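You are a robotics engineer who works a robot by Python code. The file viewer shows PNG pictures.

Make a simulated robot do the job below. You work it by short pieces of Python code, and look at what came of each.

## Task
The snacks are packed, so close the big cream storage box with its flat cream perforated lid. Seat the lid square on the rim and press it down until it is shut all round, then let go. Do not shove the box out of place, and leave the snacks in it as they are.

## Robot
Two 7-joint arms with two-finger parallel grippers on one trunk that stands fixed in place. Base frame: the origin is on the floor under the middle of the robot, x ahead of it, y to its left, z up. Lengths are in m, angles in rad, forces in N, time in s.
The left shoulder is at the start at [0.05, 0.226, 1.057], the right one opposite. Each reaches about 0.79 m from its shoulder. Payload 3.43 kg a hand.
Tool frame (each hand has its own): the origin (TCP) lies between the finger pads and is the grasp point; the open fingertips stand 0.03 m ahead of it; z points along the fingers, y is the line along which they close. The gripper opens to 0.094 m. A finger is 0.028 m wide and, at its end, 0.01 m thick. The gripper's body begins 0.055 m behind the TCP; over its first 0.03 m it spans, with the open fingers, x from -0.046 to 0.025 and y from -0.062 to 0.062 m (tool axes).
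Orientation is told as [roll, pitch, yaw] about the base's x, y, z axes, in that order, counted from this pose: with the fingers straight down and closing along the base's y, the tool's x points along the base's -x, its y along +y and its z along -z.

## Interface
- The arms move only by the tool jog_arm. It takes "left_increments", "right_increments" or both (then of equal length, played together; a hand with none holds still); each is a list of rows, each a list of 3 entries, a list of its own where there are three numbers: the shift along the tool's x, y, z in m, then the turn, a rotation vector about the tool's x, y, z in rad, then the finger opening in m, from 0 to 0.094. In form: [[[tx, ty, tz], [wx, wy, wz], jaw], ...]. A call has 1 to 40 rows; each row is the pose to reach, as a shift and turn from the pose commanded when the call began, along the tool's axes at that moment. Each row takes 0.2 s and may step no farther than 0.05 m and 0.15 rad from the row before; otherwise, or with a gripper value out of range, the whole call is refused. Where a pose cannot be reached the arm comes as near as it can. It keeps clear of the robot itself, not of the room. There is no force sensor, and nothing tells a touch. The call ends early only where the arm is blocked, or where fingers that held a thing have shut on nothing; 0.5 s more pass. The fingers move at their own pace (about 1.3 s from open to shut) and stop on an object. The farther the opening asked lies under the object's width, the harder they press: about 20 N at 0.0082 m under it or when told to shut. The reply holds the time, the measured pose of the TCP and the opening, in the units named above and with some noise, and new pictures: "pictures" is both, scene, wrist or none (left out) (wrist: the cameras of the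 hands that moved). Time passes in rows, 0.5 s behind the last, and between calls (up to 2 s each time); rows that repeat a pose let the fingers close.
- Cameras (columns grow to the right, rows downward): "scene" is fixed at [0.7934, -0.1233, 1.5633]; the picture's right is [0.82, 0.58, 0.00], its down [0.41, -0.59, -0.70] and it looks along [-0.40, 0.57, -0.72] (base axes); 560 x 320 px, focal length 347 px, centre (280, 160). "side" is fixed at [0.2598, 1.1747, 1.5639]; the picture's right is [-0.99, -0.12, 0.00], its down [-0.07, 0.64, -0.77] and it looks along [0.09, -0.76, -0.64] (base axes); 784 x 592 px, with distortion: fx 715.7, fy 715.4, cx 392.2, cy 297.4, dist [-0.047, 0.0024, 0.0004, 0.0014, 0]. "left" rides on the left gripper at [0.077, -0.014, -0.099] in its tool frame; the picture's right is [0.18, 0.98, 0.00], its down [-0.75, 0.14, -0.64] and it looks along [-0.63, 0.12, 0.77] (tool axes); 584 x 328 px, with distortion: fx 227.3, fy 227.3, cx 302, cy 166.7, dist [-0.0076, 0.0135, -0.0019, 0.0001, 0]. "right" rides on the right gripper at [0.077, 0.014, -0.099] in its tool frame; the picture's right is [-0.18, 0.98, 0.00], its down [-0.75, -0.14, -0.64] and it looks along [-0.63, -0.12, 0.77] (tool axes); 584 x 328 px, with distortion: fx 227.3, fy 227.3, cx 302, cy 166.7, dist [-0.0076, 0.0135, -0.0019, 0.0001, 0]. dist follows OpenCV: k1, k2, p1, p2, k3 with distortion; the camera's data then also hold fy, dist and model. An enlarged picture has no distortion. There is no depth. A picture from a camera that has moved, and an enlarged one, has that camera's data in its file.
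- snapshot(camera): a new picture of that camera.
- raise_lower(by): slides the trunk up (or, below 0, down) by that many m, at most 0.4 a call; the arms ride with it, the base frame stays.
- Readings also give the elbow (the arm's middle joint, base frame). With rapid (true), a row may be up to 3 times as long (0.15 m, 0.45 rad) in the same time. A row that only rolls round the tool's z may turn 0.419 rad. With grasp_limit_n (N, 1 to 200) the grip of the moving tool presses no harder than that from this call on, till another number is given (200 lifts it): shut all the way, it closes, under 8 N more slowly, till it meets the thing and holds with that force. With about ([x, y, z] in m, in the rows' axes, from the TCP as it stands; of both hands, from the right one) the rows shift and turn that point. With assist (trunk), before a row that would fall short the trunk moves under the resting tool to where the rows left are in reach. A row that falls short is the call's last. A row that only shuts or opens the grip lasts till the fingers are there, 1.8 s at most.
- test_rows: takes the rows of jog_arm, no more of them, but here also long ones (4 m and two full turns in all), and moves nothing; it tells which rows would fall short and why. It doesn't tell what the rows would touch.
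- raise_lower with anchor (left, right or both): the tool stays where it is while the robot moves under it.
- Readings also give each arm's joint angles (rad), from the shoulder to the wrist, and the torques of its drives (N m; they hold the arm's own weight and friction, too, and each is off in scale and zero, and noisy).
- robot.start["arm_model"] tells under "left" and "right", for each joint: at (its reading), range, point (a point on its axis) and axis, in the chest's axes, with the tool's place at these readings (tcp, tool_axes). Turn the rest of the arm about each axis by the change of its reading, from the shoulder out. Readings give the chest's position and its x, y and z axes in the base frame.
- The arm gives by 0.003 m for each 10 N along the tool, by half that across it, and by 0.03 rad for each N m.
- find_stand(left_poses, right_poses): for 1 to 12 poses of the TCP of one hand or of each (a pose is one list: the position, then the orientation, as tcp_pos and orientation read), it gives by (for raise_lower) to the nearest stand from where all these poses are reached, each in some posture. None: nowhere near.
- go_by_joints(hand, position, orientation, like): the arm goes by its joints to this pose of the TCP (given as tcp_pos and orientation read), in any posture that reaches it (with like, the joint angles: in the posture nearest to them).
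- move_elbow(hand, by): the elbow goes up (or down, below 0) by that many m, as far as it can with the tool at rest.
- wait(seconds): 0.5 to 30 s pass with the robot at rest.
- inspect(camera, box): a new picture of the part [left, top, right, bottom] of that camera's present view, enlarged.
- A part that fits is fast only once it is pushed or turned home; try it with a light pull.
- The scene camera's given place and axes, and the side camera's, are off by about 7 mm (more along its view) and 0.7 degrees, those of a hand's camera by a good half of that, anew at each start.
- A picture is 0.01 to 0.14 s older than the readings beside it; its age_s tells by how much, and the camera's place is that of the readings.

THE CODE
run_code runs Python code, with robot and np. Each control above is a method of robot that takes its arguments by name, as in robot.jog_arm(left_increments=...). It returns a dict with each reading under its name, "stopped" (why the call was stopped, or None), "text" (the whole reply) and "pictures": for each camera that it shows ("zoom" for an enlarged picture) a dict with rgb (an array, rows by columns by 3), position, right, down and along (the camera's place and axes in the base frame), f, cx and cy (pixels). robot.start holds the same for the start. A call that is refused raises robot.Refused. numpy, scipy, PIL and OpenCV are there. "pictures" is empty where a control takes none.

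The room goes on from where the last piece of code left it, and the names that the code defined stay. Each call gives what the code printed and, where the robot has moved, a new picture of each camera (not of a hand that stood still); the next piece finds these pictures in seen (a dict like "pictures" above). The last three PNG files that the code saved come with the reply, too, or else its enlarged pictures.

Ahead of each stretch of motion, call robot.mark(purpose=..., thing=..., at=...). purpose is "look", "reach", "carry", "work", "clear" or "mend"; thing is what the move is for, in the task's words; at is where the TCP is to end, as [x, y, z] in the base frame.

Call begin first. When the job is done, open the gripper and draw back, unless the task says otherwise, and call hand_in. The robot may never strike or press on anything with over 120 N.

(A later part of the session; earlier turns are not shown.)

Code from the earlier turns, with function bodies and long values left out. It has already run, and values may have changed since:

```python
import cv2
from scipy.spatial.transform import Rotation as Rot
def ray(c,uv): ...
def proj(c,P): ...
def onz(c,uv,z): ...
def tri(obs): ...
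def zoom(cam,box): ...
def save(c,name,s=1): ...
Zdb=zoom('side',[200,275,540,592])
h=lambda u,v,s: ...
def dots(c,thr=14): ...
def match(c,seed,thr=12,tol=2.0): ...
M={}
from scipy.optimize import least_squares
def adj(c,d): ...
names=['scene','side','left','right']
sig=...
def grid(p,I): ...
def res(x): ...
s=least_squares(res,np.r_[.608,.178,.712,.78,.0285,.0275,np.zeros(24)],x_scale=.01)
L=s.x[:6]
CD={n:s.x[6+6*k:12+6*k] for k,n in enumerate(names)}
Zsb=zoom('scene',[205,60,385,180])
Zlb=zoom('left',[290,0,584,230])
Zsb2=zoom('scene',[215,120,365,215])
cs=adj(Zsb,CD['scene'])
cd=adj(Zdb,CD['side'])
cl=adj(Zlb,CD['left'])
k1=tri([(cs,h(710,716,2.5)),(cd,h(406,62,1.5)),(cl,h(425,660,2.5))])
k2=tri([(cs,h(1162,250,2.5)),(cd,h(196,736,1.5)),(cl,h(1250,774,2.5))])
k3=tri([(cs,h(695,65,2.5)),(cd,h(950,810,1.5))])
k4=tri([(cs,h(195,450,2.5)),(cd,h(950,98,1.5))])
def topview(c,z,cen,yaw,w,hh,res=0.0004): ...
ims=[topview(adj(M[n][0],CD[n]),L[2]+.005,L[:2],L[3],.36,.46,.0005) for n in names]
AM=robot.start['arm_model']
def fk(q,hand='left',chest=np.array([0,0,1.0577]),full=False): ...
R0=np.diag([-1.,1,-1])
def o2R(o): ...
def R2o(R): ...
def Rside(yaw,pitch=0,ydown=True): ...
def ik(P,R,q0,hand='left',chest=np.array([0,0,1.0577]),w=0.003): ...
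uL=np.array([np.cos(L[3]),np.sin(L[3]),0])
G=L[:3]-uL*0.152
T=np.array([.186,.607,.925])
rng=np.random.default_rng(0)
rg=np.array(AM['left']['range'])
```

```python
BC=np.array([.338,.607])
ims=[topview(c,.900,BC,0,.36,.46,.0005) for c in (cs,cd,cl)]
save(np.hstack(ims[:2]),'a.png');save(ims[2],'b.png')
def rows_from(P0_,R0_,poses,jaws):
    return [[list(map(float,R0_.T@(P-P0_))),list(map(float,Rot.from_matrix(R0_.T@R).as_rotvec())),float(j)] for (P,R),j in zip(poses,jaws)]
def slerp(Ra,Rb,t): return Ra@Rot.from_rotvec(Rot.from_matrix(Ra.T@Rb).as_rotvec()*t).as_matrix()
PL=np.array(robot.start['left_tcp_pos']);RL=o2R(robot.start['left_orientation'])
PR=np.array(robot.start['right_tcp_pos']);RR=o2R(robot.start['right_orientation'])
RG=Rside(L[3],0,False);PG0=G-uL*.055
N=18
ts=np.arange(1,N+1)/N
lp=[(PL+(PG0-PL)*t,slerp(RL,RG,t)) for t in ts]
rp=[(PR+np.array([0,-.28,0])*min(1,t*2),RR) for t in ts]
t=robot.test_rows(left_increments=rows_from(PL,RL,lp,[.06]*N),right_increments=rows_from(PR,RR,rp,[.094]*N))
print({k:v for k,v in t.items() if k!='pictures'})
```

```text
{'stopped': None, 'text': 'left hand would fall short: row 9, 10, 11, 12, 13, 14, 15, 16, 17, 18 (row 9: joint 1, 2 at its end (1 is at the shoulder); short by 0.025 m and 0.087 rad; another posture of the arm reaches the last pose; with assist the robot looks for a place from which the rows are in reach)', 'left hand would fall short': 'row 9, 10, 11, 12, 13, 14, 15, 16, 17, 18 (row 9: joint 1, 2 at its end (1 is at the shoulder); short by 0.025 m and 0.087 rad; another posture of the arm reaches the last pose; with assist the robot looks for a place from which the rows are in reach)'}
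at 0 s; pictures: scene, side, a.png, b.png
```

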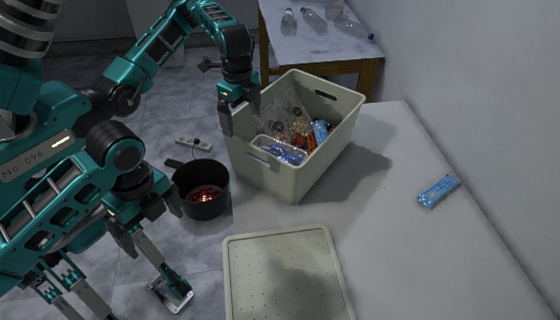

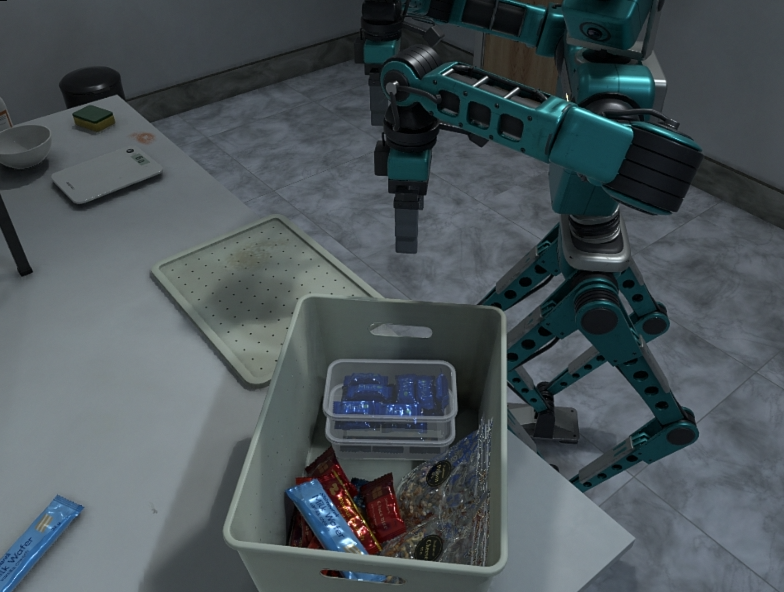

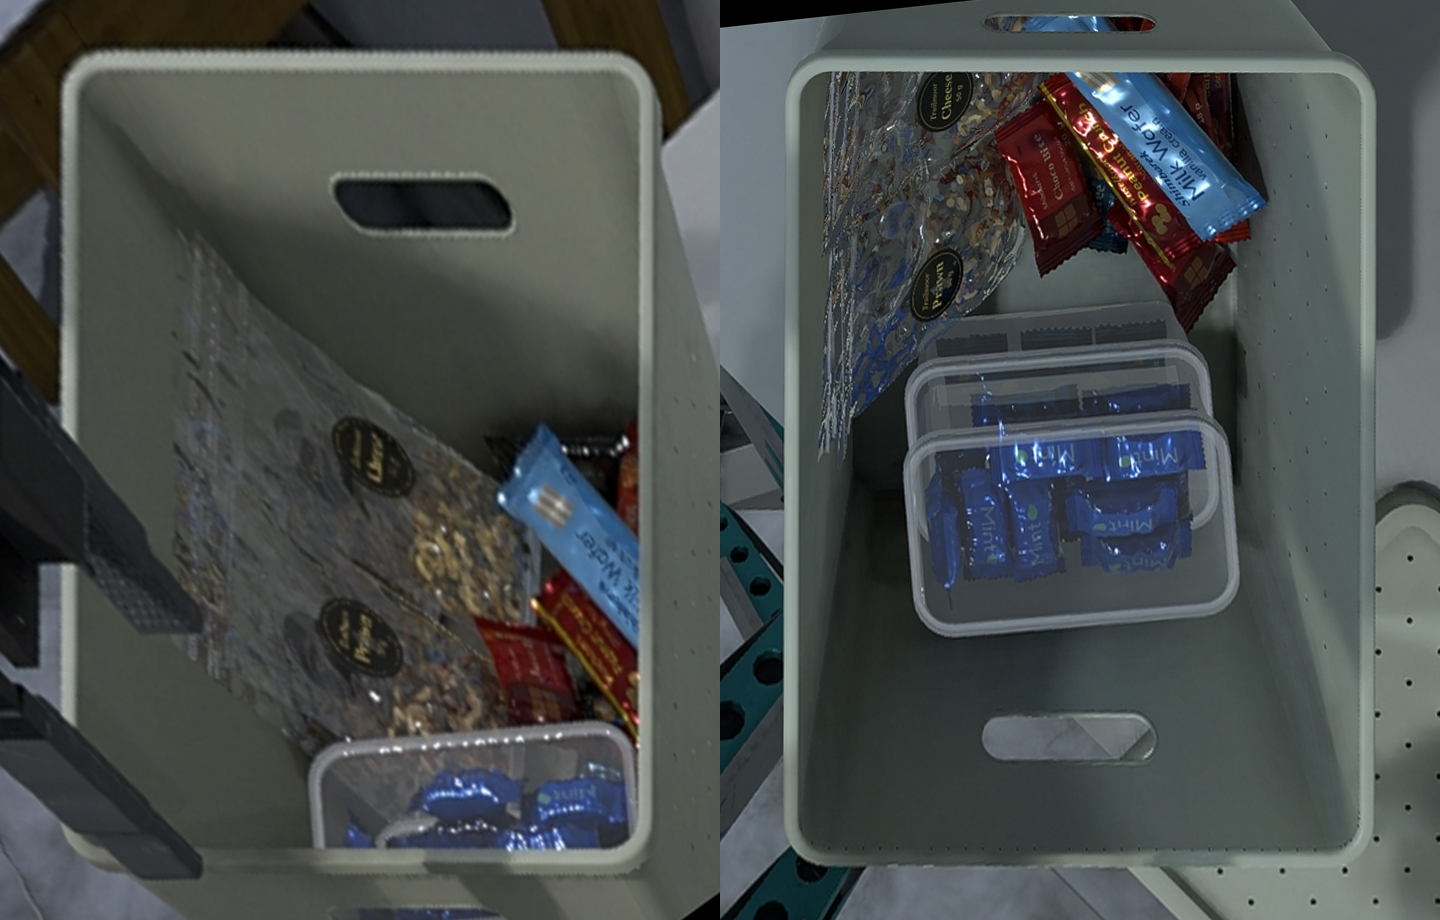

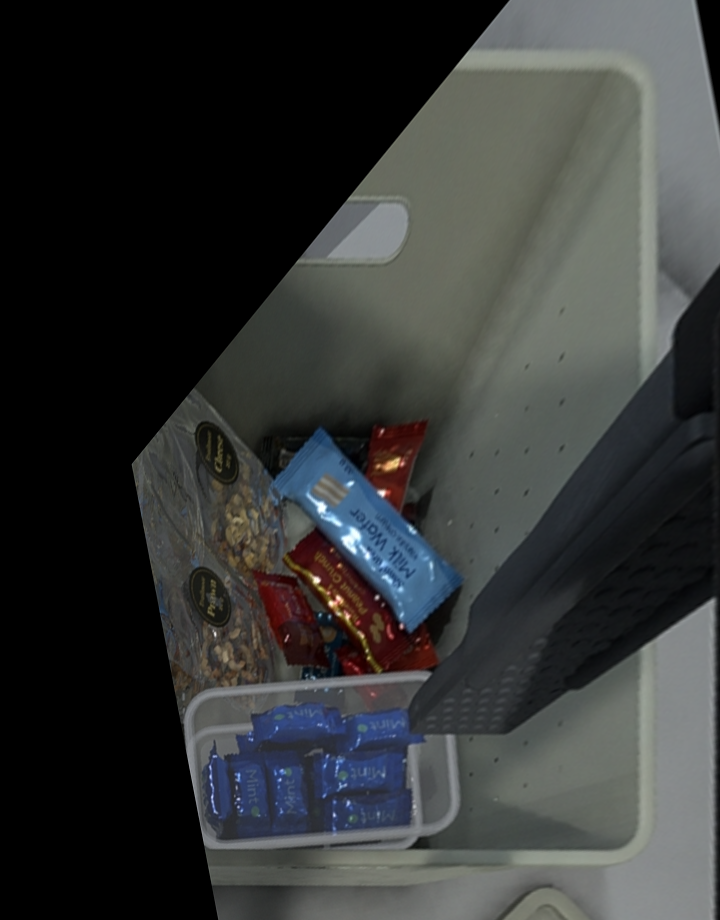

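```python
q0=np.array(AM['left']['at'])
for dz in (0,-.05,-.085,.03):
  ch=np.array([0,0,1.0577+dz])
  for seed in ([0.45,-0.19,-0.97,0.9,-1.27,-1.67,0.25],[0.7,-0.11,-1.5,0.9,-0.67,-1.9,0.41]):
    q,e=ik(PG0,RG,np.array(seed),chest=ch);print(dz,q.round(2),round(e,4),fk(q,chest=ch,full=True)[2][3])
qg,e=ik(PG0,RG,np.array([0.45,-0.19,-0.97,0.9,-1.27,-1.67,0.25]))
N=20;ts=np.arange(1,N+1)/N
lp=[fk(q0+(qg-q0)*t) for t in ts]
for t,(p,R) in zip(ts,lp):
    f=fk(q0+(qg-q0)*t,full=True)[2];print(p.round(3),R[:,2].round(2),R[:,1].round(2),'el',f[3].round(2),'wr',f[5].round(2))
rp=[(PR+np.array([0,-.28,0])*min(1,t*2),RR) for t in ts]
print(robot.test_rows(left_increments=rows_from(PL,RL,lp,[.06]*N),right_increments=rows_from(PR,RR,rp,[.094]*N))['text'])
```

```text
0 [ 0.4  -0.27 -1.02  0.89 -1.31 -1.76  0.25] 0.0 [0.1708 0.1288 0.7955]
0 [ 0.66 -0.19 -1.54  0.89 -0.7  -1.99  0.4 ] 0.0 [0.23   0.1482 0.8246]
-0.05 [ 0.39 -0.22 -1.03  1.13 -1.33 -1.8   0.05] 0.0 [0.1721 0.1439 0.741 ]
-0.05 [ 0.59 -0.14 -1.34  1.13 -0.96 -2.    0.15] 0.0001 [0.2208 0.1654 0.7629]
-0.085 [ 0.41 -0.2  -1.03  1.26 -1.34 -1.82 -0.07] 0.0 [0.1761 0.1489 0.7064]
-0.085 [ 0.58 -0.12 -1.26  1.26 -1.06 -2.    0.01] 0.0001 [0.2185 0.1698 0.7253]
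0.03 [ 0.42 -0.32 -1.01  0.69 -1.3  -1.73  0.39] 0.0 [0.174  0.1126 0.8336]
0.03 [ 0.62 -0.26 -1.53  0.69 -0.7  -1.9   0.5 ] 0.0 [0.2177 0.1267 0.8536]
[0.347 0.416 1.009] [ 0.05  0.03 -1.  ] [-0.07  1.    0.02] el [0.06 0.51 1.16] wr [0.34 0.41 1.2 ]
[0.359 0.455 0.979] [ 0.07  0.06 -1.  ] [-0.15  0.99  0.05] el [0.07 0.52 1.12] wr [0.35 0.44 1.17]
[0.367 0.489 0.942] [ 0.07  0.11 -0.99] [-0.21  0.97  0.09] el [0.07 0.53 1.09] wr [0.35 0.47 1.13]
[0.37  0.518 0.901] [ 0.05  0.15 -0.99] [-0.27  0.95  0.13] el [0.07 0.53 1.05] wr [0.36 0.49 1.09]
[0.371 0.539 0.857] [ 0.02  0.2  -0.98] [-0.3   0.93  0.19] el [0.08 0.53 1.02] wr [0.37 0.5  1.04]
[0.369 0.552 0.811] [-0.03  0.26 -0.97] [-0.32  0.91  0.25] el [0.08 0.52 0.98] wr [0.37 0.5  0.99]
[0.366 0.557 0.766] [-0.08  0.31 -0.95] [-0.32  0.89  0.32] el [0.09 0.51 0.95] wr [0.38 0.5  0.95]
[0.363 0.553 0.722] [-0.13  0.38 -0.92] [-0.29  0.87  0.4 ] el [0.09 0.49 0.92] wr [0.39 0.48 0.9 ]
[0.362 0.542 0.683] [-0.17  0.44 -0.88] [-0.24  0.85  0.47] el [0.1  0.47 0.89] wr [0.39 0.46 0.85]
[0.362 0.524 0.648] [-0.2   0.51 -0.84] [-0.17  0.82  0.54] el [0.11 0.45 0.86] wr [0.4  0.43 0.81]
[0.365 0.5   0.619] [-0.2   0.59 -0.78] [-0.09  0.79  0.61] el [0.12 0.43 0.84] wr [0.4  0.39 0.77]
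[0.372 0.469 0.596] [-0.18  0.66 -0.73] [-0.    0.74  0.67] el [0.13 0.4  0.82] wr [0.4  0.34 0.73]
[0.382 0.432 0.581] [-0.12  0.74 -0.67] [0.08 0.68 0.73] el [0.14 0.37 0.8 ] wr [0.4  0.29 0.71]
[0.395 0.39  0.573] [-0.04  0.8  -0.6 ] [0.16 0.6  0.79] el [0.15 0.34 0.79] wr [0.4  0.24 0.69]
[0.411 0.342 0.573] [ 0.07  0.85 -0.53] [0.22 0.5  0.84] el [0.15 0.3  0.78] wr [0.4  0.18 0.67]
[0.427 0.288 0.581] [ 0.19  0.87 -0.45] [0.25 0.4  0.88] el [0.16 0.27 0.78] wr [0.39 0.12 0.67]
[0.443 0.229 0.599] [ 0.33  0.87 -0.36] [0.25 0.29 0.93] el [0.16 0.23 0.78] wr [0.38 0.06 0.67]
[0.456 0.166 0.626] [ 0.47  0.84 -0.26] [0.2  0.18 0.96] el [0.17 0.2  0.78] wr [0.37 0.01 0.67]
[0.464 0.1   0.661] [ 0.6   0.79 -0.14] [0.12 0.08 0.99] el [0.17 0.16 0.79] wr [ 0.35 -0.05  0.69]
[0.465 0.032 0.706] [ 0.71  0.71 -0.  ] [0. 0. 1.] el [0.17 0.13 0.8 ] wr [ 0.33 -0.1   0.71]
left hand would fall short: row 9, 10, 11, 12, 13, 14, 15, 16, 17, 18, 19, 20 (row 9: joint 1 at its end (1 is at the shoulder); short by 0.014 m and 0.035 rad; another posture of the arm reaches the last pose; with assist the robot looks for a place from which the rows are in reach)
at 0 s; pictures: scene, side
```

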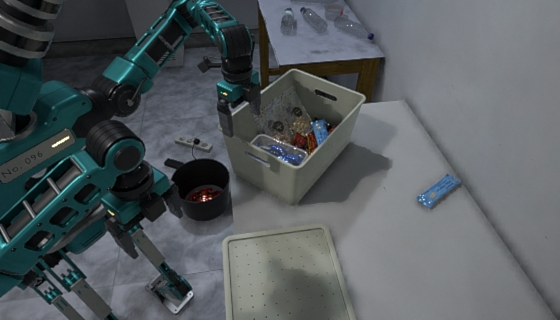

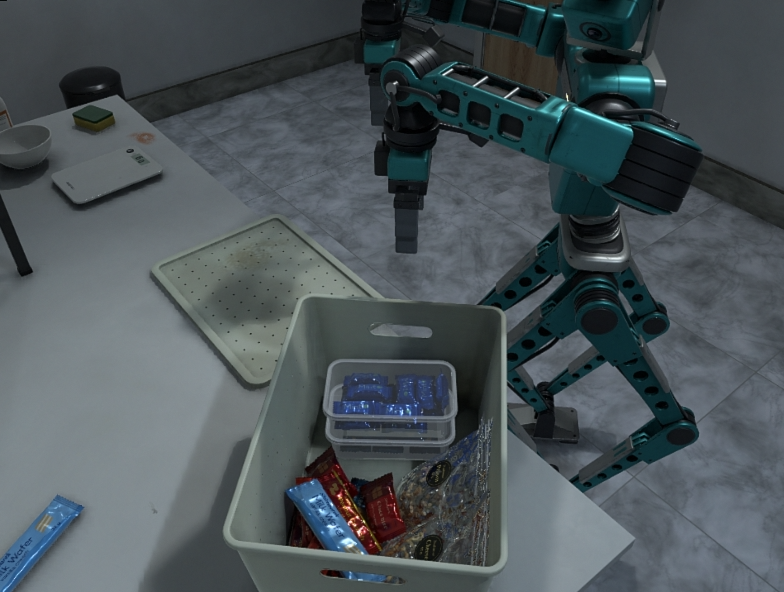

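```python
def jac(q,hand='left',chest=np.array([0,0,1.0577])):
    P,R,pts,ax=fk(q,hand,chest,True)
    return P,R,np.vstack([np.cross(ax,P-pts).T,ax.T])
def follow(q,poses,chest=np.array([0,0,1.0577]),hand='left',sub=5):
    q=q.copy();out=[];rg=np.array(AM[hand]['range']);Pp,Rp=fk(q,hand,chest)
    for Pt,Rt in poses:
        for s in range(1,sub+1):
            P1=Pp+(Pt-Pp)*s/sub;R1=slerp(Rp,Rt,s/sub)
            for it in range(3):
                P,R,J=jac(q,hand,chest);e=np.r_[P1-P,Rot.from_matrix(R1@R.T).as_rotvec()]
                dq=J.T@np.linalg.solve(J@J.T+1e-5*np.eye(6),e)
                bad=(q+dq<rg[:,0])|(q+dq>rg[:,1])
                if bad.any():
                    J[:,bad]=0;dq=J.T@np.linalg.solve(J@J.T+1e-4*np.eye(6),e)
                q=np.clip(q+dq,rg[:,0],rg[:,1])
        Pp,Rp=Pt,Rt;out.append((q.copy(),np.linalg.norm(e)))
    return out
N=18;ts=np.arange(1,N+1)/N
for q,e in follow(q0,[(PL+(PG0-PL)*t,slerp(RL,RG,t)) for t in ts])[:11]: print(q.round(2),round(e,3),fk(q,full=True)[2][3].round(2))
print('backwards from pregrasp')
for q,e in follow(qg,[(PG0+(PL-PG0)*t,slerp(RG,RL,t)) for t in ts]): print(q.round(2),round(e,3),fk(q,full=True)[2][3].round(2),fk(q)[0].round(2))
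```

```text
[-0.05  2.06  0.32  2.09  2.03 -1.55  0.57] 0.0 [0.08 0.49 1.21]
[-0.15  2.15  0.36  2.16  1.97 -1.44  0.64] 0.0 [0.09 0.48 1.22]
[-0.25  2.25  0.4   2.22  1.9  -1.35  0.74] 0.0 [0.12 0.46 1.24]
[-0.35  2.37  0.45  2.26  1.82 -1.27  0.86] 0.0 [0.14 0.43 1.26]
[-0.46  2.5   0.49  2.28  1.74 -1.21  0.99] 0.0 [0.18 0.4  1.27]
[-0.62  2.55  0.61  2.29  1.62 -1.29  1.14] 0.0 [0.21 0.38 1.26]
[-0.85  2.56  0.79  2.27  1.47 -1.47  1.25] 0.0 [0.26 0.38 1.22]
[-1.13  2.56  1.    2.23  1.32 -1.72  1.3 ] 0.0 [0.29 0.38 1.16]
[-1.15  2.56  0.98  2.25  1.23 -1.77  1.28] 0.035 [0.3  0.38 1.15]
[-1.15  2.56  0.93  2.26  1.15 -1.8   1.26] 0.072 [0.3  0.38 1.15]
[-1.15  2.56  0.89  2.27  1.06 -1.84  1.23] 0.109 [0.3  0.38 1.15]
backwards from pregrasp
[ 0.35 -0.19 -0.99  1.14 -1.28 -1.78  0.14] 0.0 [0.16 0.15 0.78] [0.46 0.05 0.72]
[ 0.31 -0.14 -0.95  1.34 -1.24 -1.81  0.04] 0.0 [0.15 0.17 0.78] [0.45 0.07 0.74]
[ 0.28 -0.1  -0.9   1.51 -1.2  -1.84 -0.04] 0.0 [0.15 0.18 0.77] [0.44 0.09 0.76]
[ 0.26 -0.08 -0.85  1.66 -1.15 -1.87 -0.12] 0.0 [0.14 0.19 0.77] [0.43 0.11 0.78]
[ 0.25 -0.07 -0.79  1.79 -1.11 -1.91 -0.2 ] 0.0 [0.14 0.19 0.77] [0.43 0.13 0.8 ]
[ 0.25 -0.06 -0.72  1.91 -1.06 -1.97 -0.27] 0.0 [0.14 0.19 0.77] [0.42 0.15 0.82]
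[ 0.24 -0.09 -0.63  2.01 -1.04 -2.   -0.37] 0.0 [0.14 0.19 0.77] [0.41 0.16 0.83]
[ 0.23 -0.17 -0.51  2.1  -1.06 -2.   -0.51] 0.0 [0.13 0.16 0.77] [0.4  0.18 0.85]
[ 0.24 -0.27 -0.38  2.18 -1.1  -2.   -0.65] 0.0 [0.14 0.14 0.78] [0.4  0.2  0.87]
[ 0.3  -0.38 -0.24  2.23 -1.15 -2.   -0.81] 0.0 [0.15 0.11 0.8 ] [0.39 0.22 0.89]
[ 0.36 -0.4  -0.07  2.25 -1.09 -2.01 -0.9 ] 0.026 [0.17 0.11 0.8 ] [0.39 0.25 0.89]
[ 0.46 -0.4   0.13  2.23 -1.03 -2.01 -0.99] 0.057 [0.19 0.11 0.81] [0.4  0.29 0.88]
[ 0.67 -0.4   0.38  2.15 -1.05 -2.01 -1.16] 0.082 [0.24 0.11 0.85] [0.41 0.33 0.9 ]
[ 1.   -0.4   0.66  2.11 -1.25 -2.01 -1.44] 0.09 [0.3  0.12 0.92] [0.39 0.38 0.95]
[ 1.23 -0.4   0.82  2.1  -1.46 -2.01 -1.62] 0.078 [0.32 0.12 0.98] [0.36 0.39 0.98]
[ 1.39 -0.4   0.91  2.07 -1.62 -2.01 -1.68] 0.059 [0.33 0.12 1.02] [0.35 0.39 1.  ]
[ 1.53 -0.4   1.    2.03 -1.76 -2.01 -1.69] 0.038 [0.34 0.12 1.06] [0.34 0.39 1.02]
[ 1.66 -0.4   1.08  1.98 -1.88 -2.01 -1.67] 0.014 [0.33 0.12 1.09] [0.33 0.39 1.03]
at 0 s; pictures: none, as the robot has not moved
```

```python
for nm,P,R in (('G',G,Rside(L[3],0,True)),('PG',PG0,Rside(L[3],0,True)),('T',T,Rside(0,0,True)),('PGup',PG0,Rside(L[3],0,False))):
    print(nm,robot.find_stand(left_poses=[list(P)+list(R2o(R))])['text'])
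m=AM['left'];AX=np.array(m['axis']);AX/=np.linalg.norm(AX,axis=1)[:,None];PT=np.array(m['point']);AT=np.array(m['at']);RNG=np.array(m['range'])
KK=[np.array([[0,-a[2],a[1]],[a[2],0,-a[0]],[-a[1],a[0],0]]) for a in AX]
def bfk(Q,cz):
    n=len(Q);R=np.tile(np.eye(3),(n,1,1));t=np.zeros((n,3));t[:,2]=cz;pts=np.zeros((n,7,3));ax=np.zeros((n,7,3))
    for i in range(7):
        pts[:,i]=R@PT[i]+t;ax[:,i]=R@AX[i];d=(Q[:,i]-AT[i])[:,None,None]
        R=R@(np.eye(3)+np.sin(d)*KK[i]+(1-np.cos(d))*(KK[i]@KK[i]));t=pts[:,i]-R@PT[i]
    return R@np.array(m['tcp'])+t,R@np.array(m['tool_axes']).T,pts,ax
def bfollow(q,Ps,Rs,cz):
    n,K=Ps.shape[:2];Q=np.tile(q,(n,1));QQ=[];PP=[];EE=[]
    for k in range(K):
        for it in range(2):
            P,R,pts,ax=bfk(Q,cz);E=Rs[:,k]@R.transpose(0,2,1)
            e=np.c_[Ps[:,k]-P,.5*np.stack([E[:,2,1]-E[:,1,2],E[:,0,2]-E[:,2,0],E[:,1,0]-E[:,0,1]],1)]
            J=np.concatenate([np.cross(ax,P[:,None]-pts),ax],2).transpose(0,2,1)
            dq=(J.transpose(0,2,1)@np.linalg.solve(J@J.transpose(0,2,1)+1e-5*np.eye(6),e[...,None]))[...,0]
            Q=Q+np.clip(dq,-.4,.4)
        QQ.append(Q);PP.append(pts);EE.append(np.linalg.norm(e,axis=1))
    return np.stack(QQ,1),np.stack(PP,1),np.stack(EE,1)
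def dbox(p):
    d=np.abs(p-np.array([.3377,.607,.8]))-np.array([.148,.203,.1]);return np.linalg.norm(np.maximum(d,0),axis=-1)+np.minimum(d.max(-1),0)
def dtab(p,edge=.406):
    d=np.stack([edge-p@uL,p[...,2]-.713],-1);return np.linalg.norm(np.maximum(d,0),axis=-1)+np.minimum(d.max(-1),0)
def bez(X,Pa,Ra,Pb,Rb,ts):
    t=ts[None,:,None];b1=3*t*(1-t)**2;b2=3*t*t*(1-t)
    Ps=Pa+(Pb-Pa)*t+b1*X[:,None,0:3]+b2*X[:,None,3:6]
    w=Rot.from_matrix(Rb@Ra.T).as_rotvec()*t+b1*X[:,None,6:9]+b2*X[:,None,9:12]
    Rs=Rot.from_rotvec(w.reshape(-1,3)).as_matrix().reshape(len(X),len(ts),3,3)@Ra
    return Ps,Rs,w
def armpts(pts,Ps):
    el,wr=pts[:,:,3],pts[:,:,5]
    return np.stack([el,el*.67+wr*.33,el*.33+wr*.67,wr,wr*.5+Ps*.5,Ps],2),np.array([.07,.06,.055,.055,.075,.04])
def cost_app(X,Rb,ret=False):
    ts=np.arange(0,41)/40
    Ps,Rs,w=bez(X,PL,RL,PG0,Rb,ts);Q,pts,E=bfollow(q0,Ps,Rs,1.0577)
    mg=np.minimum(Q-RNG[:,0],RNG[:,1]-Q).min((1,2))
    ap,rad=armpts(pts,Ps);cb=(dbox(ap)-rad).min((1,2));ct=(dtab(ap)-rad).min((1,2))
    cself=(np.linalg.norm(ap[...,:2]/[1,1.1],axis=-1)-rad).min((1,2))
    ln=np.linalg.norm(np.diff(Ps,axis=1),axis=2).sum(1);rn=np.linalg.norm(np.diff(w,axis=1),axis=2).sum(1);dq=np.abs(np.diff(Q,axis=1)).max((1,2))
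    c=ln+.15*rn+10*np.maximum(.1-mg,0)+30*np.maximum(.05-cb,0)+30*np.maximum(.012-ct,0)+20*np.maximum(.13-cself,0)+5*E.max(1)+3*np.maximum(dq-.2,0)
    return (c,Q,pts,Ps,Rs,dict(mg=mg,cb=cb,ct=ct,cs=cself,ln=ln,rn=rn,dq=dq)) if ret else c
def cem(f,s0,it=25,n=400,seed=0,mu=None):
    g=np.random.default_rng(seed);mu=np.zeros(len(s0)) if mu is None else mu;C=np.diag(s0**2);best=(1e9,None)
    for i in range(it):
        X=g.multivariate_normal(mu,C,n);c=f(X);o=np.argsort(c)[:n//10]
        if c[o[0]]<best[0]:best=(c[o[0]],X[o[0]])
        D=X[o]-mu;C=.3*C+.7*D.T@D/len(o);mu=X[o].mean(0)
    return best
import time
BEST={}
for yd in (True,False):
    t0=time.time();Rb=Rside(L[3],0,yd)
    b=cem(lambda X:cost_app(X,Rb),np.r_[[.15]*6,[.9]*6],it=22,n=300);BEST[yd]=b
    c,Q,pts,Ps,Rs,info=cost_app(b[1][None],Rb,True);print(yd,b,info,time.time()-t0)
    for k in range(0,41,4):print(Q[0,k].round(2),Ps[0,k].round(2),Rs[0,k][:,2].round(2),pts[0,k,3].round(2))
```

```text
G by: None
PG by: None
T by: 0.0
PGup by: 0.0
True (np.float64(4.395874691446387), array([-0.045 ,  0.1248, -0.1113, -0.0776, -0.0026,  0.1451, -0.1489,
        0.6708,  1.4565, -1.9191,  0.7356, -1.1172])) {'mg': array([0.0279]), 'cb': array([-0.0206]), 'ct': array([0.0142]), 'cs': array([0.1444]), 'ln': array([0.5339]), 'rn': array([3.738]), 'dq': array([0.3269])} 3.7315139770507812
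[ 0.03  1.99  0.28  2.    2.09 -1.66  0.51] [0.33 0.37 1.03] [ 0.  0. -1.] [0.07 0.5  1.19]
[ 0.18  1.82  0.04  2.06  2.02 -1.54  0.99] [0.33 0.37 0.98] [ 0.03 -0.15 -0.99] [0.06 0.52 1.14]
[ 0.55  1.86 -0.5   2.15  2.06 -1.21  1.19] [0.33 0.35 0.94] [ 0.17 -0.33 -0.93] [0.02 0.52 1.13]
[ 0.65  1.94 -0.8   2.27  2.15 -0.78  1.19] [0.34 0.33 0.91] [ 0.35 -0.47 -0.81] [0.   0.51 1.14]
[ 0.71  1.94 -1.06  2.38  2.19 -0.36  1.1 ] [0.34 0.29 0.9 ] [ 0.54 -0.56 -0.63] [-0.    0.52  1.13]
[ 0.66  1.81 -1.22  2.47  2.13  0.08  0.99] [0.35 0.25 0.88] [ 0.69 -0.59 -0.42] [0.02 0.52 1.11]
[ 0.46  1.55 -1.21  2.48  2.19  0.49  0.66] [0.36 0.2  0.87] [ 0.81 -0.54 -0.22] [0.07 0.53 1.04]
[ 0.4   1.18 -1.27  2.4   2.16  0.84  0.35] [0.38 0.16 0.85] [ 0.91 -0.41 -0.07] [0.11 0.5  0.94]
[ 0.36  0.78 -1.31  2.2   2.07  1.16  0.11] [0.4  0.11 0.82] [ 0.99 -0.17  0.01] [0.14 0.43 0.84]
[ 0.33  0.34 -1.28  1.8   1.95  1.48  0.01] [0.43 0.07 0.77] [0.98 0.21 0.03] [0.15 0.31 0.78]
[ 0.43 -0.25 -1.09  0.89  1.91  1.79  0.26] [0.47 0.03 0.71] [ 0.71  0.71 -0.  ] [0.17 0.14 0.79]
False (np.float64(2.2634575263332763), array([ 0.0664,  0.0276, -0.1243, -0.0826, -0.0741, -0.0907, -0.8623,
       -0.7464, -0.4981, -1.5581, -0.6589,  0.2845])) {'mg': array([0.1003]), 'cb': array([0.0068]), 'ct': array([0.0126]), 'cs': array([0.154]), 'ln': array([0.5246]), 'rn': array([2.6894]), 'dq': array([0.1973])} 3.6003878116607666
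[ 0.03  1.99  0.28  2.    2.09 -1.66  0.51] [0.33 0.37 1.03] [ 0.  0. -1.] [0.07 0.5  1.19]
[ 0.1   1.71  0.17  2.19  1.79 -1.43  0.47] [0.36 0.34 0.97] [ 0.25 -0.12 -0.96] [0.07 0.53 1.11]
[ 0.02  1.28  0.21  2.32  1.41 -1.43  0.4 ] [0.37 0.31 0.91] [ 0.42 -0.24 -0.87] [0.07 0.52 0.97]
[-0.1   1.11  0.11  2.39  1.12 -1.23  0.35] [0.38 0.27 0.86] [ 0.54 -0.31 -0.78] [0.06 0.5  0.92]
[-0.11  0.96 -0.11  2.41  0.78 -1.11  0.37] [0.39 0.23 0.82] [ 0.62 -0.33 -0.71] [0.05 0.47 0.88]
[-0.08  0.76 -0.33  2.4   0.41 -1.12  0.39] [0.39 0.19 0.79] [ 0.69 -0.29 -0.66] [0.05 0.43 0.83]
[-0.04  0.55 -0.53  2.34  0.03 -1.21  0.4 ] [0.39 0.14 0.76] [ 0.74 -0.18 -0.65] [0.06 0.38 0.79]
[ 0.02  0.35 -0.73  2.2  -0.35 -1.36  0.39] [0.4  0.11 0.74] [ 0.77  0.   -0.64] [0.07 0.32 0.77]
[ 0.12  0.16 -0.9   1.95 -0.69 -1.54  0.35] [0.41 0.07 0.72] [ 0.77  0.26 -0.58] [0.1  0.26 0.76]
[ 0.27 -0.03 -1.03  1.54 -0.97 -1.71  0.3 ] [0.43 0.05 0.71] [ 0.75  0.54 -0.39] [0.14 0.2  0.77]
[ 0.45 -0.24 -1.15  0.89 -1.17 -1.82  0.27] [0.47 0.03 0.71] [0.71 0.71 0.  ] [0.19 0.14 0.8 ]
at 0 s; pictures: scene, side
```

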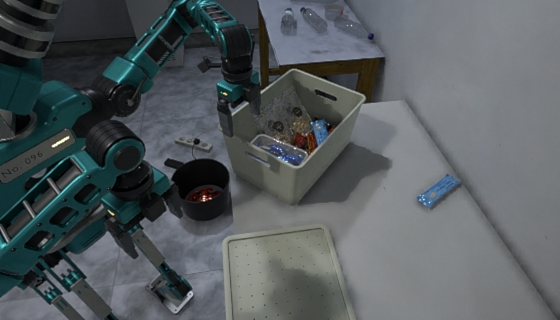

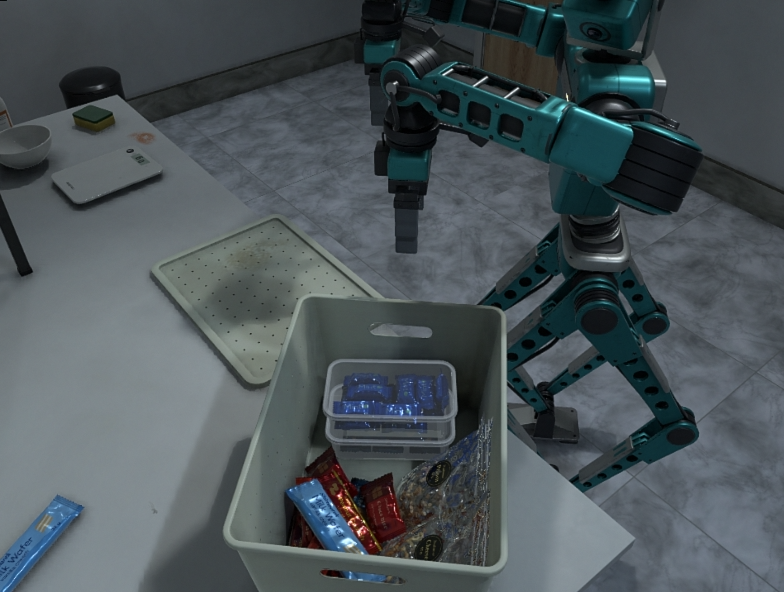

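```python
from math import comb
def bez(X,Pa,Ra,Pb,Rb,ts):
    nc=X.shape[1]//6;t=ts[None,:,None]
    Ps=Pa+(Pb-Pa)*t;w=Rot.from_matrix(Rb@Ra.T).as_rotvec()*t
    for i in range(nc):
        b=comb(nc+1,i+1)*t**(i+1)*(1-t)**(nc-i)
        Ps=Ps+b*X[:,None,3*i:3*i+3];w=w+b*X[:,None,3*nc+3*i:3*nc+3*i+3]
    Rs=Rot.from_rotvec(w.reshape(-1,3)).as_matrix().reshape(len(X),len(ts),3,3)@Ra
    return Ps,Rs,w
HP=np.array([[x,y,z] for x in(-.014,.014) for y in(-.045,.045) for z in(.03,)]+[[x,y,z] for x in(-.046,.025) for y in(-.062,.062) for z in(-.055,-.11)]+[[.1,-.014,-.099],[.085,-.014,-.08]])
def handpts(Ps,Rs): return Ps[:,:,None]+np.einsum('nkij,pj->nkpi',Rs,HP)
def armpts(pts,Ps):
    el,wr=pts[:,:,3],pts[:,:,5]
    return np.stack([el+(wr-el)*a for a in (0,.2,.4,.6,.8,1)]+[wr*.7+Ps*.3],2),np.array([.07,.06,.055,.05,.05,.055,.055])
def cost_app(X,Rb,ret=False):
    ts=np.arange(0,41)/40
    Ps,Rs,w=bez(X,PL,RL,PG0,Rb,ts);Q,pts,E=bfollow(q0,Ps,Rs,1.0577)
    mg=np.minimum(Q-RNG[:,0],RNG[:,1]-Q).min((1,2))
    ap,rad=armpts(pts,Ps);hp=handpts(Ps,Rs)
    cb=np.minimum((dbox(ap)-rad).min((1,2)),dbox(hp).min((1,2)));ct=np.minimum((dtab(ap)-rad).min((1,2)),dtab(hp).min((1,2)))
    cself=(np.linalg.norm(ap[...,:2]/[1,1.1],axis=-1)-rad).min((1,2))
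    sp=np.linalg.norm(np.diff(Ps,axis=1),axis=2);sr=np.linalg.norm(np.diff(w,axis=1),axis=2)
    ln=sp.sum(1);rn=sr.sum(1);dq=np.abs(np.diff(Q,axis=1)).max((1,2))
    c=ln+.2*rn+10*np.maximum(.12-mg,0)+30*np.maximum(.055-cb,0)+30*np.maximum(.02-ct,0)+20*np.maximum(.14-cself,0)+5*E.max(1)+3*np.maximum(dq-.2,0)
    return (c,Q,pts,Ps,Rs,dict(mg=mg,cb=cb,ct=ct,cs=cself,ln=ln,rn=rn,dq=dq)) if ret else c
res_=[]
for sd in range(3):
    b=cem(lambda X:cost_app(X,RG),np.r_[[.12]*9,[.8]*9],it=45,n=500,seed=sd);res_.append(b)
    c,Q,pts,Ps,Rs,info=cost_app(b[1][None],RG,True);print(b[0],info)
bA=min(res_,key=lambda b:b[0])
c,Q,pts,Ps,Rs,info=cost_app(bA[1][None],RG,True)
for k in range(0,41,4):print(Q[0,k].round(2),Ps[0,k].round(2),Rs[0,k][:,2].round(2),pts[0,k,3].round(2))
qpg=Q[0,-1]
qG=follow(qpg,[(G,RG)])[-1][0];print(qG)
for dz in (0,.1,.18):
    ch=np.array([0,0,1.0577+dz]);print('dz',dz)
    ps=[(np.array([G[0]-.02,G[1],.97]),RG)]+[(np.array([G[0]-.02,G[1],.97])*(1-t)+t*np.array([T[0],T[1],.97]),slerp(RG,Rside(0,0,False),t)) for t in np.arange(1,11)/10]+[(T,Rside(0,0,False)),(T-[.06,0,0],Rside(0,0,False))]
    for q,e in follow(qG,ps,ch,sub=10):
        P,R,pt,_=fk(q,chest=ch,full=True);ap,rad=armpts(pt[None,None],P[None,None])
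        print(q.round(2),round(e,3),pt[3].round(2),P.round(2),(dbox(ap)-rad).min().round(3))
```

```text
2.826632188622518 {'mg': array([0.12]), 'cb': array([-0.004]), 'ct': array([0.0201]), 'cs': array([0.1647]), 'ln': array([0.5294]), 'rn': array([2.5397]), 'dq': array([0.1633])}
2.8282083158888716 {'mg': array([0.1201]), 'cb': array([-0.004]), 'ct': array([0.02]), 'cs': array([0.1633]), 'ln': array([0.5276]), 'rn': array([2.5089]), 'dq': array([0.1986])}
2.823895096407153 {'mg': array([0.1202]), 'cb': array([-0.0041]), 'ct': array([0.0202]), 'cs': array([0.1631]), 'ln': array([0.5327]), 'rn': array([2.4967]), 'dq': array([0.1813])}
[ 0.03  1.99  0.28  2.    2.09 -1.66  0.51] [0.33 0.37 1.03] [ 0.  0. -1.] [0.07 0.5  1.19]
[ 0.01  1.75  0.19  2.21  1.73 -1.36  0.4 ] [0.36 0.34 0.96] [ 0.27 -0.08 -0.96] [0.07 0.52 1.12]
[-0.04  1.4   0.12  2.33  1.32 -1.28  0.33] [0.38 0.31 0.89] [ 0.44 -0.18 -0.88] [0.07 0.53 1.01]
[-0.11  1.24 -0.04  2.38  0.98 -1.11  0.33] [0.39 0.28 0.84] [ 0.55 -0.23 -0.8 ] [0.06 0.51 0.96]
[-0.09  1.04 -0.25  2.39  0.61 -1.09  0.37] [0.39 0.24 0.8 ] [ 0.63 -0.22 -0.74] [0.06 0.49 0.9 ]
[-0.04  0.83 -0.45  2.37  0.24 -1.19  0.38] [0.39 0.21 0.77] [ 0.69 -0.14 -0.71] [0.06 0.44 0.85]
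[ 0.03  0.61 -0.65  2.3  -0.12 -1.35  0.36] [0.4  0.17 0.75] [ 0.74  0.   -0.68] [0.07 0.39 0.8 ]
[ 0.13  0.41 -0.85  2.15 -0.45 -1.53  0.32] [0.41 0.14 0.74] [ 0.76  0.2  -0.62] [0.1  0.33 0.78]
[ 0.24  0.21 -1.01  1.88 -0.74 -1.69  0.27] [0.42 0.1  0.73] [ 0.76  0.42 -0.49] [0.13 0.27 0.77]
[ 0.37  0.02 -1.13  1.48 -0.95 -1.81  0.24] [0.44 0.07 0.72] [ 0.75  0.6  -0.28] [0.17 0.21 0.78]
[ 0.49 -0.22 -1.22  0.89 -1.09 -1.86  0.29] [0.47 0.03 0.71] [0.71 0.71 0.  ] [0.19 0.14 0.8 ]
[ 0.5436 -0.1439 -1.1744  0.8972 -1.047  -1.7682  0.2936]
dz 0
[ 0.74 -0.07 -1.03  1.7  -1.15 -1.99 -0.56] 0.0 [0.26 0.19 0.84] [0.48 0.07 0.97] 0.148
[ 0.65  0.13 -1.02  2.01 -1.11 -1.97 -0.64] 0.0 [0.24 0.25 0.82] [0.45 0.12 0.97] 0.087
[ 0.55  0.33 -0.98  2.28 -1.04 -1.93 -0.66] 0.0 [0.21 0.31 0.81] [0.42 0.18 0.97] 0.024
[ 0.42  0.57 -0.89  2.49 -0.92 -1.86 -0.59] 0.006 [0.17 0.38 0.82] [0.4  0.23 0.97] -0.037
[ 0.27  0.85 -0.76  2.49 -0.76 -1.64 -0.33] 0.056 [0.12 0.44 0.86] [0.41 0.28 0.94] -0.013
[-0.19  1.37 -0.43  2.49 -0.67 -1.41  0.2 ] 0.082 [0.05 0.52 0.99] [0.4  0.36 0.92] 0.013
[-0.43  2.22 -0.79  2.49 -0.79 -1.65  1.19] 0.07 [0.14 0.48 1.21] [0.34 0.44 0.93] -0.024
[-0.62  2.47 -1.11  2.49 -0.99 -1.93  1.58] 0.027 [0.19 0.43 1.24] [0.28 0.47 0.96] 0.015
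[-0.62  2.45 -1.33  2.38 -1.19 -2.01  1.7 ] 0.0 [0.18 0.44 1.24] [0.25 0.5  0.97] 0.048
[-0.54  2.33 -1.48  2.13 -1.32 -2.01  1.84] 0.0 [0.15 0.46 1.22] [0.22 0.55 0.97] 0.072
[-0.43  2.21 -1.61  1.84 -1.41 -2.01  1.98] 0.0 [0.12 0.48 1.21] [0.19 0.61 0.97] 0.099
[-0.44  2.08 -1.55  1.78 -1.43 -1.96  1.9 ] 0.0 [0.11 0.5  1.18] [0.19 0.61 0.93] 0.084
[-0.13  2.02 -1.88  1.72 -1.58 -2.    1.88] 0.0 [0.06 0.51 1.17] [0.13 0.61 0.93] 0.143
dz 0.1
[ 0.65 -0.01 -1.16  1.54 -1.07 -1.99 -0.25] 0.0 [0.24 0.21 0.92] [0.48 0.07 0.97] 0.129
[ 0.56  0.22 -1.17  1.85 -1.06 -1.97 -0.29] 0.0 [0.22 0.27 0.91] [0.45 0.12 0.97] 0.06
[ 0.48  0.46 -1.17  2.11 -1.03 -1.93 -0.27] 0.0 [0.19 0.34 0.91] [0.42 0.18 0.97] -0.008
[ 0.38  0.72 -1.16  2.31 -0.99 -1.86 -0.17] 0.0 [0.15 0.41 0.94] [0.39 0.23 0.97] -0.013
[ 0.26  1.04 -1.14  2.46 -0.95 -1.76  0.03] 0.0 [0.1  0.48 0.99] [0.36 0.29 0.97] 0.051
[ 0.14  1.38 -1.16  2.51 -0.96 -1.65  0.35] 0.003 [0.07 0.52 1.09] [0.34 0.34 0.97] 0.079
[ 0.03  1.71 -1.24  2.49 -1.07 -1.59  0.73] 0.0 [0.06 0.53 1.18] [0.31 0.39 0.97] 0.033
[-0.05  1.9  -1.36  2.38 -1.23 -1.58  1.08] 0.0 [0.06 0.52 1.24] [0.28 0.45 0.97] 0.027
[-0.1   1.99 -1.47  2.19 -1.38 -1.62  1.37] 0.0 [0.06 0.51 1.26] [0.25 0.5  0.97] 0.048
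[-0.14  1.99 -1.56  1.96 -1.49 -1.7   1.6 ] 0.0 [0.06 0.51 1.26] [0.22 0.55 0.97] 0.072
[-0.16  1.92 -1.65  1.68 -1.54 -1.8   1.82] 0.0 [0.06 0.52 1.24] [0.19 0.61 0.97] 0.099
[-0.15  1.78 -1.63  1.58 -1.54 -1.78  1.78] 0.0 [0.06 0.53 1.2 ] [0.19 0.61 0.93] 0.084
[-0.22  1.72 -1.77  1.52 -1.51 -1.98  1.79] 0.0 [0.05 0.53 1.18] [0.13 0.61 0.93] 0.143
dz 0.18
[ 0.56 -0.03 -1.18  1.33 -1.07 -1.92 -0.01] 0.0 [0.22 0.2  0.98] [0.48 0.07 0.97] 0.151
[ 0.47  0.21 -1.21  1.65 -1.08 -1.9  -0.05] 0.0 [0.19 0.27 0.97] [0.45 0.12 0.97] 0.081
[ 0.39  0.45 -1.23  1.89 -1.06 -1.86 -0.03] 0.0 [0.16 0.34 0.98] [0.42 0.18 0.97] 0.035
[ 0.3   0.7  -1.23  2.08 -1.05 -1.79  0.06] 0.0 [0.13 0.41 1.01] [0.39 0.23 0.97] 0.052
[ 0.21  0.96 -1.25  2.2  -1.05 -1.71  0.23] 0.0 [0.1  0.46 1.05] [0.36 0.29 0.97] 0.085
[ 0.13  1.23 -1.28  2.26 -1.09 -1.63  0.47] 0.0 [0.07 0.51 1.12] [0.33 0.34 0.97] 0.08
[ 0.04  1.46 -1.33  2.23 -1.17 -1.58  0.75] 0.0 [0.06 0.53 1.18] [0.31 0.39 0.97] 0.033
[-0.03  1.62 -1.4   2.14 -1.29 -1.57  1.04] 0.0 [0.05 0.53 1.23] [0.28 0.45 0.97] 0.027
[-0.09  1.71 -1.47  1.98 -1.4  -1.6   1.3 ] 0.0 [0.05 0.53 1.26] [0.25 0.5  0.97] 0.048
[-0.14  1.72 -1.53  1.76 -1.49 -1.67  1.54] 0.0 [0.05 0.53 1.26] [0.22 0.55 0.97] 0.072
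[-0.18  1.67 -1.59  1.48 -1.53 -1.76  1.77] 0.0 [0.05 0.53 1.25] [0.19 0.61 0.97] 0.099
[-0.17  1.53 -1.57  1.32 -1.54 -1.74  1.78] 0.0 [0.04 0.53 1.2 ] [0.19 0.61 0.93] 0.084
[-0.27  1.47 -1.66  1.26 -1.48 -1.92  1.8 ] 0.0 [0.03 0.53 1.19] [0.13 0.61 0.93] 0.143
at 0 s; pictures: none, as the robot has not moved
```

```python
def cost_gen(Q,pts,Ps,Rs):
    mg=np.minimum(Q-RNG[:,0],RNG[:,1]-Q).min((1,2))
    ap,rad=armpts(pts,Ps);hp=handpts(Ps,Rs)
    cb=np.minimum((dbox(ap)-rad).min((1,2)),dbox(hp).min((1,2)));ct=np.minimum((dtab(ap)-rad).min((1,2)),dtab(hp).min((1,2)))
    cself=(np.linalg.norm(ap[...,:2]/[1,1.1],axis=-1)-rad).min((1,2))
    ln=np.linalg.norm(np.diff(Ps,axis=1),axis=2).sum(1)
    rn=(np.linalg.norm(np.diff(Rs,axis=1),axis=(2,3))/2**.5).sum(1);dq=np.abs(np.diff(Q,axis=1)).max((1,2))
    c=ln+.2*rn+10*np.maximum(.12-mg,0)+60*np.maximum(.055-cb,0)+30*np.maximum(.02-ct,0)+20*np.maximum(.14-cself,0)+3*np.maximum(dq-.2,0)
    return c,dict(mg=mg,cb=cb,ct=ct,cs=cself,ln=ln,rn=rn,dq=dq)
def cost_two(X,ret=False):
    n=len(X);qm=X[:,:7];ts=np.arange(0,17)/16
    Q1=q0+(qm-q0)[:,None]*ts[None,:,None]
    P1,R1,p1,_=bfk(Q1.reshape(-1,7),1.0577);P1=P1.reshape(n,17,3);R1=R1.reshape(n,17,3,3);p1=p1.reshape(n,17,7,3)
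    t=(np.arange(1,21)/20)[None,:,None]
    P2=P1[:,-1:]+(PG0-P1[:,-1:])*t+2*t*(1-t)*X[:,None,7:10]
    w=Rot.from_matrix(RG@R1[:,-1].transpose(0,2,1)).as_rotvec()[:,None]*t+2*t*(1-t)*X[:,None,10:13]
    R2=Rot.from_rotvec(w.reshape(-1,3)).as_matrix().reshape(n,20,3,3)@R1[:,-1:]
    Q2,p2,E=bfollow2(qm,P2,R2,1.0577)
    Q=np.concatenate([Q1,Q2],1);pts=np.concatenate([p1,p2],1);Ps=np.concatenate([P1,P2],1);Rs=np.concatenate([R1,R2],1)
    c,info=cost_gen(Q,pts,Ps,Rs);c=c+5*E.max(1)
    return (c,Q,pts,Ps,Rs,info) if ret else c
def bfollow2(Q,Ps,Rs,cz):
    n,K=Ps.shape[:2];QQ=[];PP=[];EE=[]
    for k in range(K):
        for it in range(2):
            P,R,pts,ax=bfk(Q,cz);E=Rs[:,k]@R.transpose(0,2,1)
            e=np.c_[Ps[:,k]-P,.5*np.stack([E[:,2,1]-E[:,1,2],E[:,0,2]-E[:,2,0],E[:,1,0]-E[:,0,1]],1)]
            J=np.concatenate([np.cross(ax,P[:,None]-pts),ax],2).transpose(0,2,1)
            dq=(J.transpose(0,2,1)@np.linalg.solve(J@J.transpose(0,2,1)+1e-5*np.eye(6),e[...,None]))[...,0]
            Q=Q+np.clip(dq,-.4,.4)
        QQ.append(Q);PP.append(pts);EE.append(np.linalg.norm(e,axis=1))
    return np.stack(QQ,1),np.stack(PP,1),np.stack(EE,1)
b2=cem(cost_two,np.r_[[.3]*7,[.05]*3,[.3]*3],it=30,n=400,mu=np.r_[.5,.9,-.7,2.1,.5,-1.5,.4,np.zeros(6)])
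c,Q,pts,Ps,Rs,info=cost_two(b2[1][None],True);print(b2,info)
for k in range(0,37,4):print(Q[0,k].round(2),Ps[0,k].round(2),Rs[0,k][:,2].round(2),pts[0,k,3].round(2))
# seed the rows-only search with this path
ts=np.arange(37)/36;nc=4
Bm=np.stack([comb(nc+1,i+1)*ts**(i+1)*(1-ts)**(nc-i) for i in range(nc)],1)
wv=Rot.from_matrix(Rs[0]@RL.T).as_rotvec()-np.outer(ts,Rot.from_matrix(RG@RL.T).as_rotvec())
mu=np.r_[np.linalg.lstsq(Bm,Ps[0]-PL-np.outer(ts,PG0-PL),rcond=None)[0].ravel(),np.linalg.lstsq(Bm,wv,rcond=None)[0].ravel()]
def cost_one(X,ret=False):
    Ps,Rs,w=bez(X,PL,RL,PG0,RG,np.arange(0,41)/40);Q,pts,E=bfollow(q0,Ps,Rs,1.0577)
    c,info=cost_gen(Q,pts,Ps,Rs);c=c+5*E.max(1)
    return (c,Q,pts,Ps,Rs,info) if ret else c
res_=[]
for sd in range(3):
    b=cem(cost_one,np.r_[[.08]*12,[.6]*12],it=45,n=600,seed=sd,mu=mu);res_.append(b);print(b[0],cost_one(b[1][None],True)[-1])
bA=min(res_,key=lambda b:b[0])
c,Q,pts,Ps,Rs,info=cost_one(bA[1][None],True)
for k in range(0,41,4):print(Q[0,k].round(2),Ps[0,k].round(2),Rs[0,k][:,2].round(2),pts[0,k,3].round(2))
```

```text
(np.float64(3.8949407141273937), array([-0.3299,  0.7   ,  0.9148,  2.5849,  1.57  , -1.5182,  0.342 ,
       -0.0223, -0.1478, -0.182 , -1.1004,  0.2244, -0.1516])) {'mg': array([-0.1427]), 'cb': array([0.0549]), 'ct': array([0.0242]), 'cs': array([0.1416]), 'ln': array([0.5657]), 'rn': array([3.1341]), 'dq': array([0.2031])}
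[ 0.03  1.99  0.28  2.    2.09 -1.66  0.51] [0.33 0.37 1.03] [ 0.  0. -1.] [0.07 0.5  1.19]
[-0.06  1.67  0.44  2.15  1.96 -1.62  0.47] [0.33 0.34 0.99] [ 0.11 -0.19 -0.97] [0.07 0.53 1.1 ]
[-0.15  1.35  0.6   2.29  1.83 -1.59  0.42] [0.32 0.31 0.97] [ 0.27 -0.38 -0.89] [0.06 0.52 1.  ]
[-0.24  1.02  0.76  2.44  1.7  -1.55  0.38] [0.32 0.29 0.96] [ 0.45 -0.49 -0.75] [0.03 0.49 0.91]
[-0.33  0.7   0.91  2.58  1.57 -1.52  0.34] [0.3  0.29 0.95] [ 0.65 -0.48 -0.59] [-0.01  0.43  0.84]
[-0.35  0.56  0.15  2.64  0.81 -1.28  0.4 ] [0.33 0.19 0.85] [ 0.64 -0.45 -0.63] [-0.02  0.39  0.81]
[-0.19  0.35 -0.41  2.43  0.12 -1.31  0.41] [0.36 0.12 0.77] [ 0.65 -0.29 -0.7 ] [0.01 0.32 0.77]
[-0.02  0.13 -0.73  2.09 -0.44 -1.43  0.4 ] [0.39 0.07 0.72] [ 0.69  0.03 -0.72] [0.06 0.25 0.75]
[ 0.19 -0.06 -0.95  1.6  -0.88 -1.62  0.36] [0.43 0.04 0.7 ] [ 0.72  0.44 -0.53] [0.12 0.19 0.76]
[ 0.44 -0.24 -1.12  0.89 -1.21 -1.81  0.26] [0.47 0.03 0.71] [ 0.71  0.71 -0.  ] [0.18 0.14 0.8 ]
3.9033698687679657 {'mg': array([-0.1608]), 'cb': array([0.055]), 'ct': array([0.0242]), 'cs': array([0.1407]), 'ln': array([0.5518]), 'rn': array([2.4623]), 'dq': array([0.1976])}
3.8973531709766887 {'mg': array([-0.1606]), 'cb': array([0.055]), 'ct': array([0.0201]), 'cs': array([0.1415]), 'ln': array([0.5399]), 'rn': array([2.4861]), 'dq': array([0.1724])}
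3.9213784666329023 {'mg': array([-0.1594]), 'cb': array([0.0549]), 'ct': array([0.0242]), 'cs': array([0.1464]), 'ln': array([0.5667]), 'rn': array([2.4967]), 'dq': array([0.1741])}
[ 0.03  1.99  0.28  2.    2.09 -1.66  0.51] [0.33 0.37 1.03] [ 0.  0. -1.] [0.07 0.5  1.19]
[ 0.06  1.73  0.18  2.38  1.74 -1.33  0.59] [0.33 0.3  0.95] [ 0.28 -0.14 -0.95] [0.07 0.53 1.11]
[ 0.03  1.36  0.21  2.54  1.39 -1.47  0.53] [0.33 0.27 0.92] [ 0.42 -0.17 -0.89] [0.07 0.52 1.  ]
[-0.21  1.13  0.42  2.62  1.22 -1.52  0.32] [0.32 0.27 0.91] [ 0.52 -0.2  -0.83] [0.04 0.5  0.93]
[-0.39  0.93  0.54  2.66  1.12 -1.46  0.1 ] [0.31 0.27 0.89] [ 0.58 -0.24 -0.77] [-0.    0.48  0.89]
[-0.5   0.81  0.46  2.67  0.93 -1.33 -0.02] [0.31 0.27 0.86] [ 0.63 -0.26 -0.73] [-0.03  0.45  0.87]
[-0.43  0.76  0.1   2.66  0.51 -1.29  0.02] [0.33 0.24 0.83] [ 0.69 -0.18 -0.71] [-0.02  0.44  0.85]
[-0.18  0.56 -0.44  2.54 -0.14 -1.47  0.03] [0.35 0.2  0.79] [ 0.74  0.04 -0.67] [0.02 0.38 0.8 ]
[ 0.04  0.28 -0.83  2.17 -0.75 -1.63 -0.01] [0.39 0.14 0.76] [ 0.77  0.36 -0.53] [0.07 0.3  0.76]
[ 0.24  0.02 -1.01  1.57 -1.14 -1.74  0.04] [0.43 0.09 0.73] [ 0.75  0.63 -0.23] [0.13 0.22 0.76]
[ 0.41 -0.26 -1.05  0.89 -1.28 -1.78  0.25] [0.47 0.03 0.71] [0.71 0.71 0.  ] [0.17 0.13 0.8 ]
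at 0 s; pictures: none, as the robot has not moved
```

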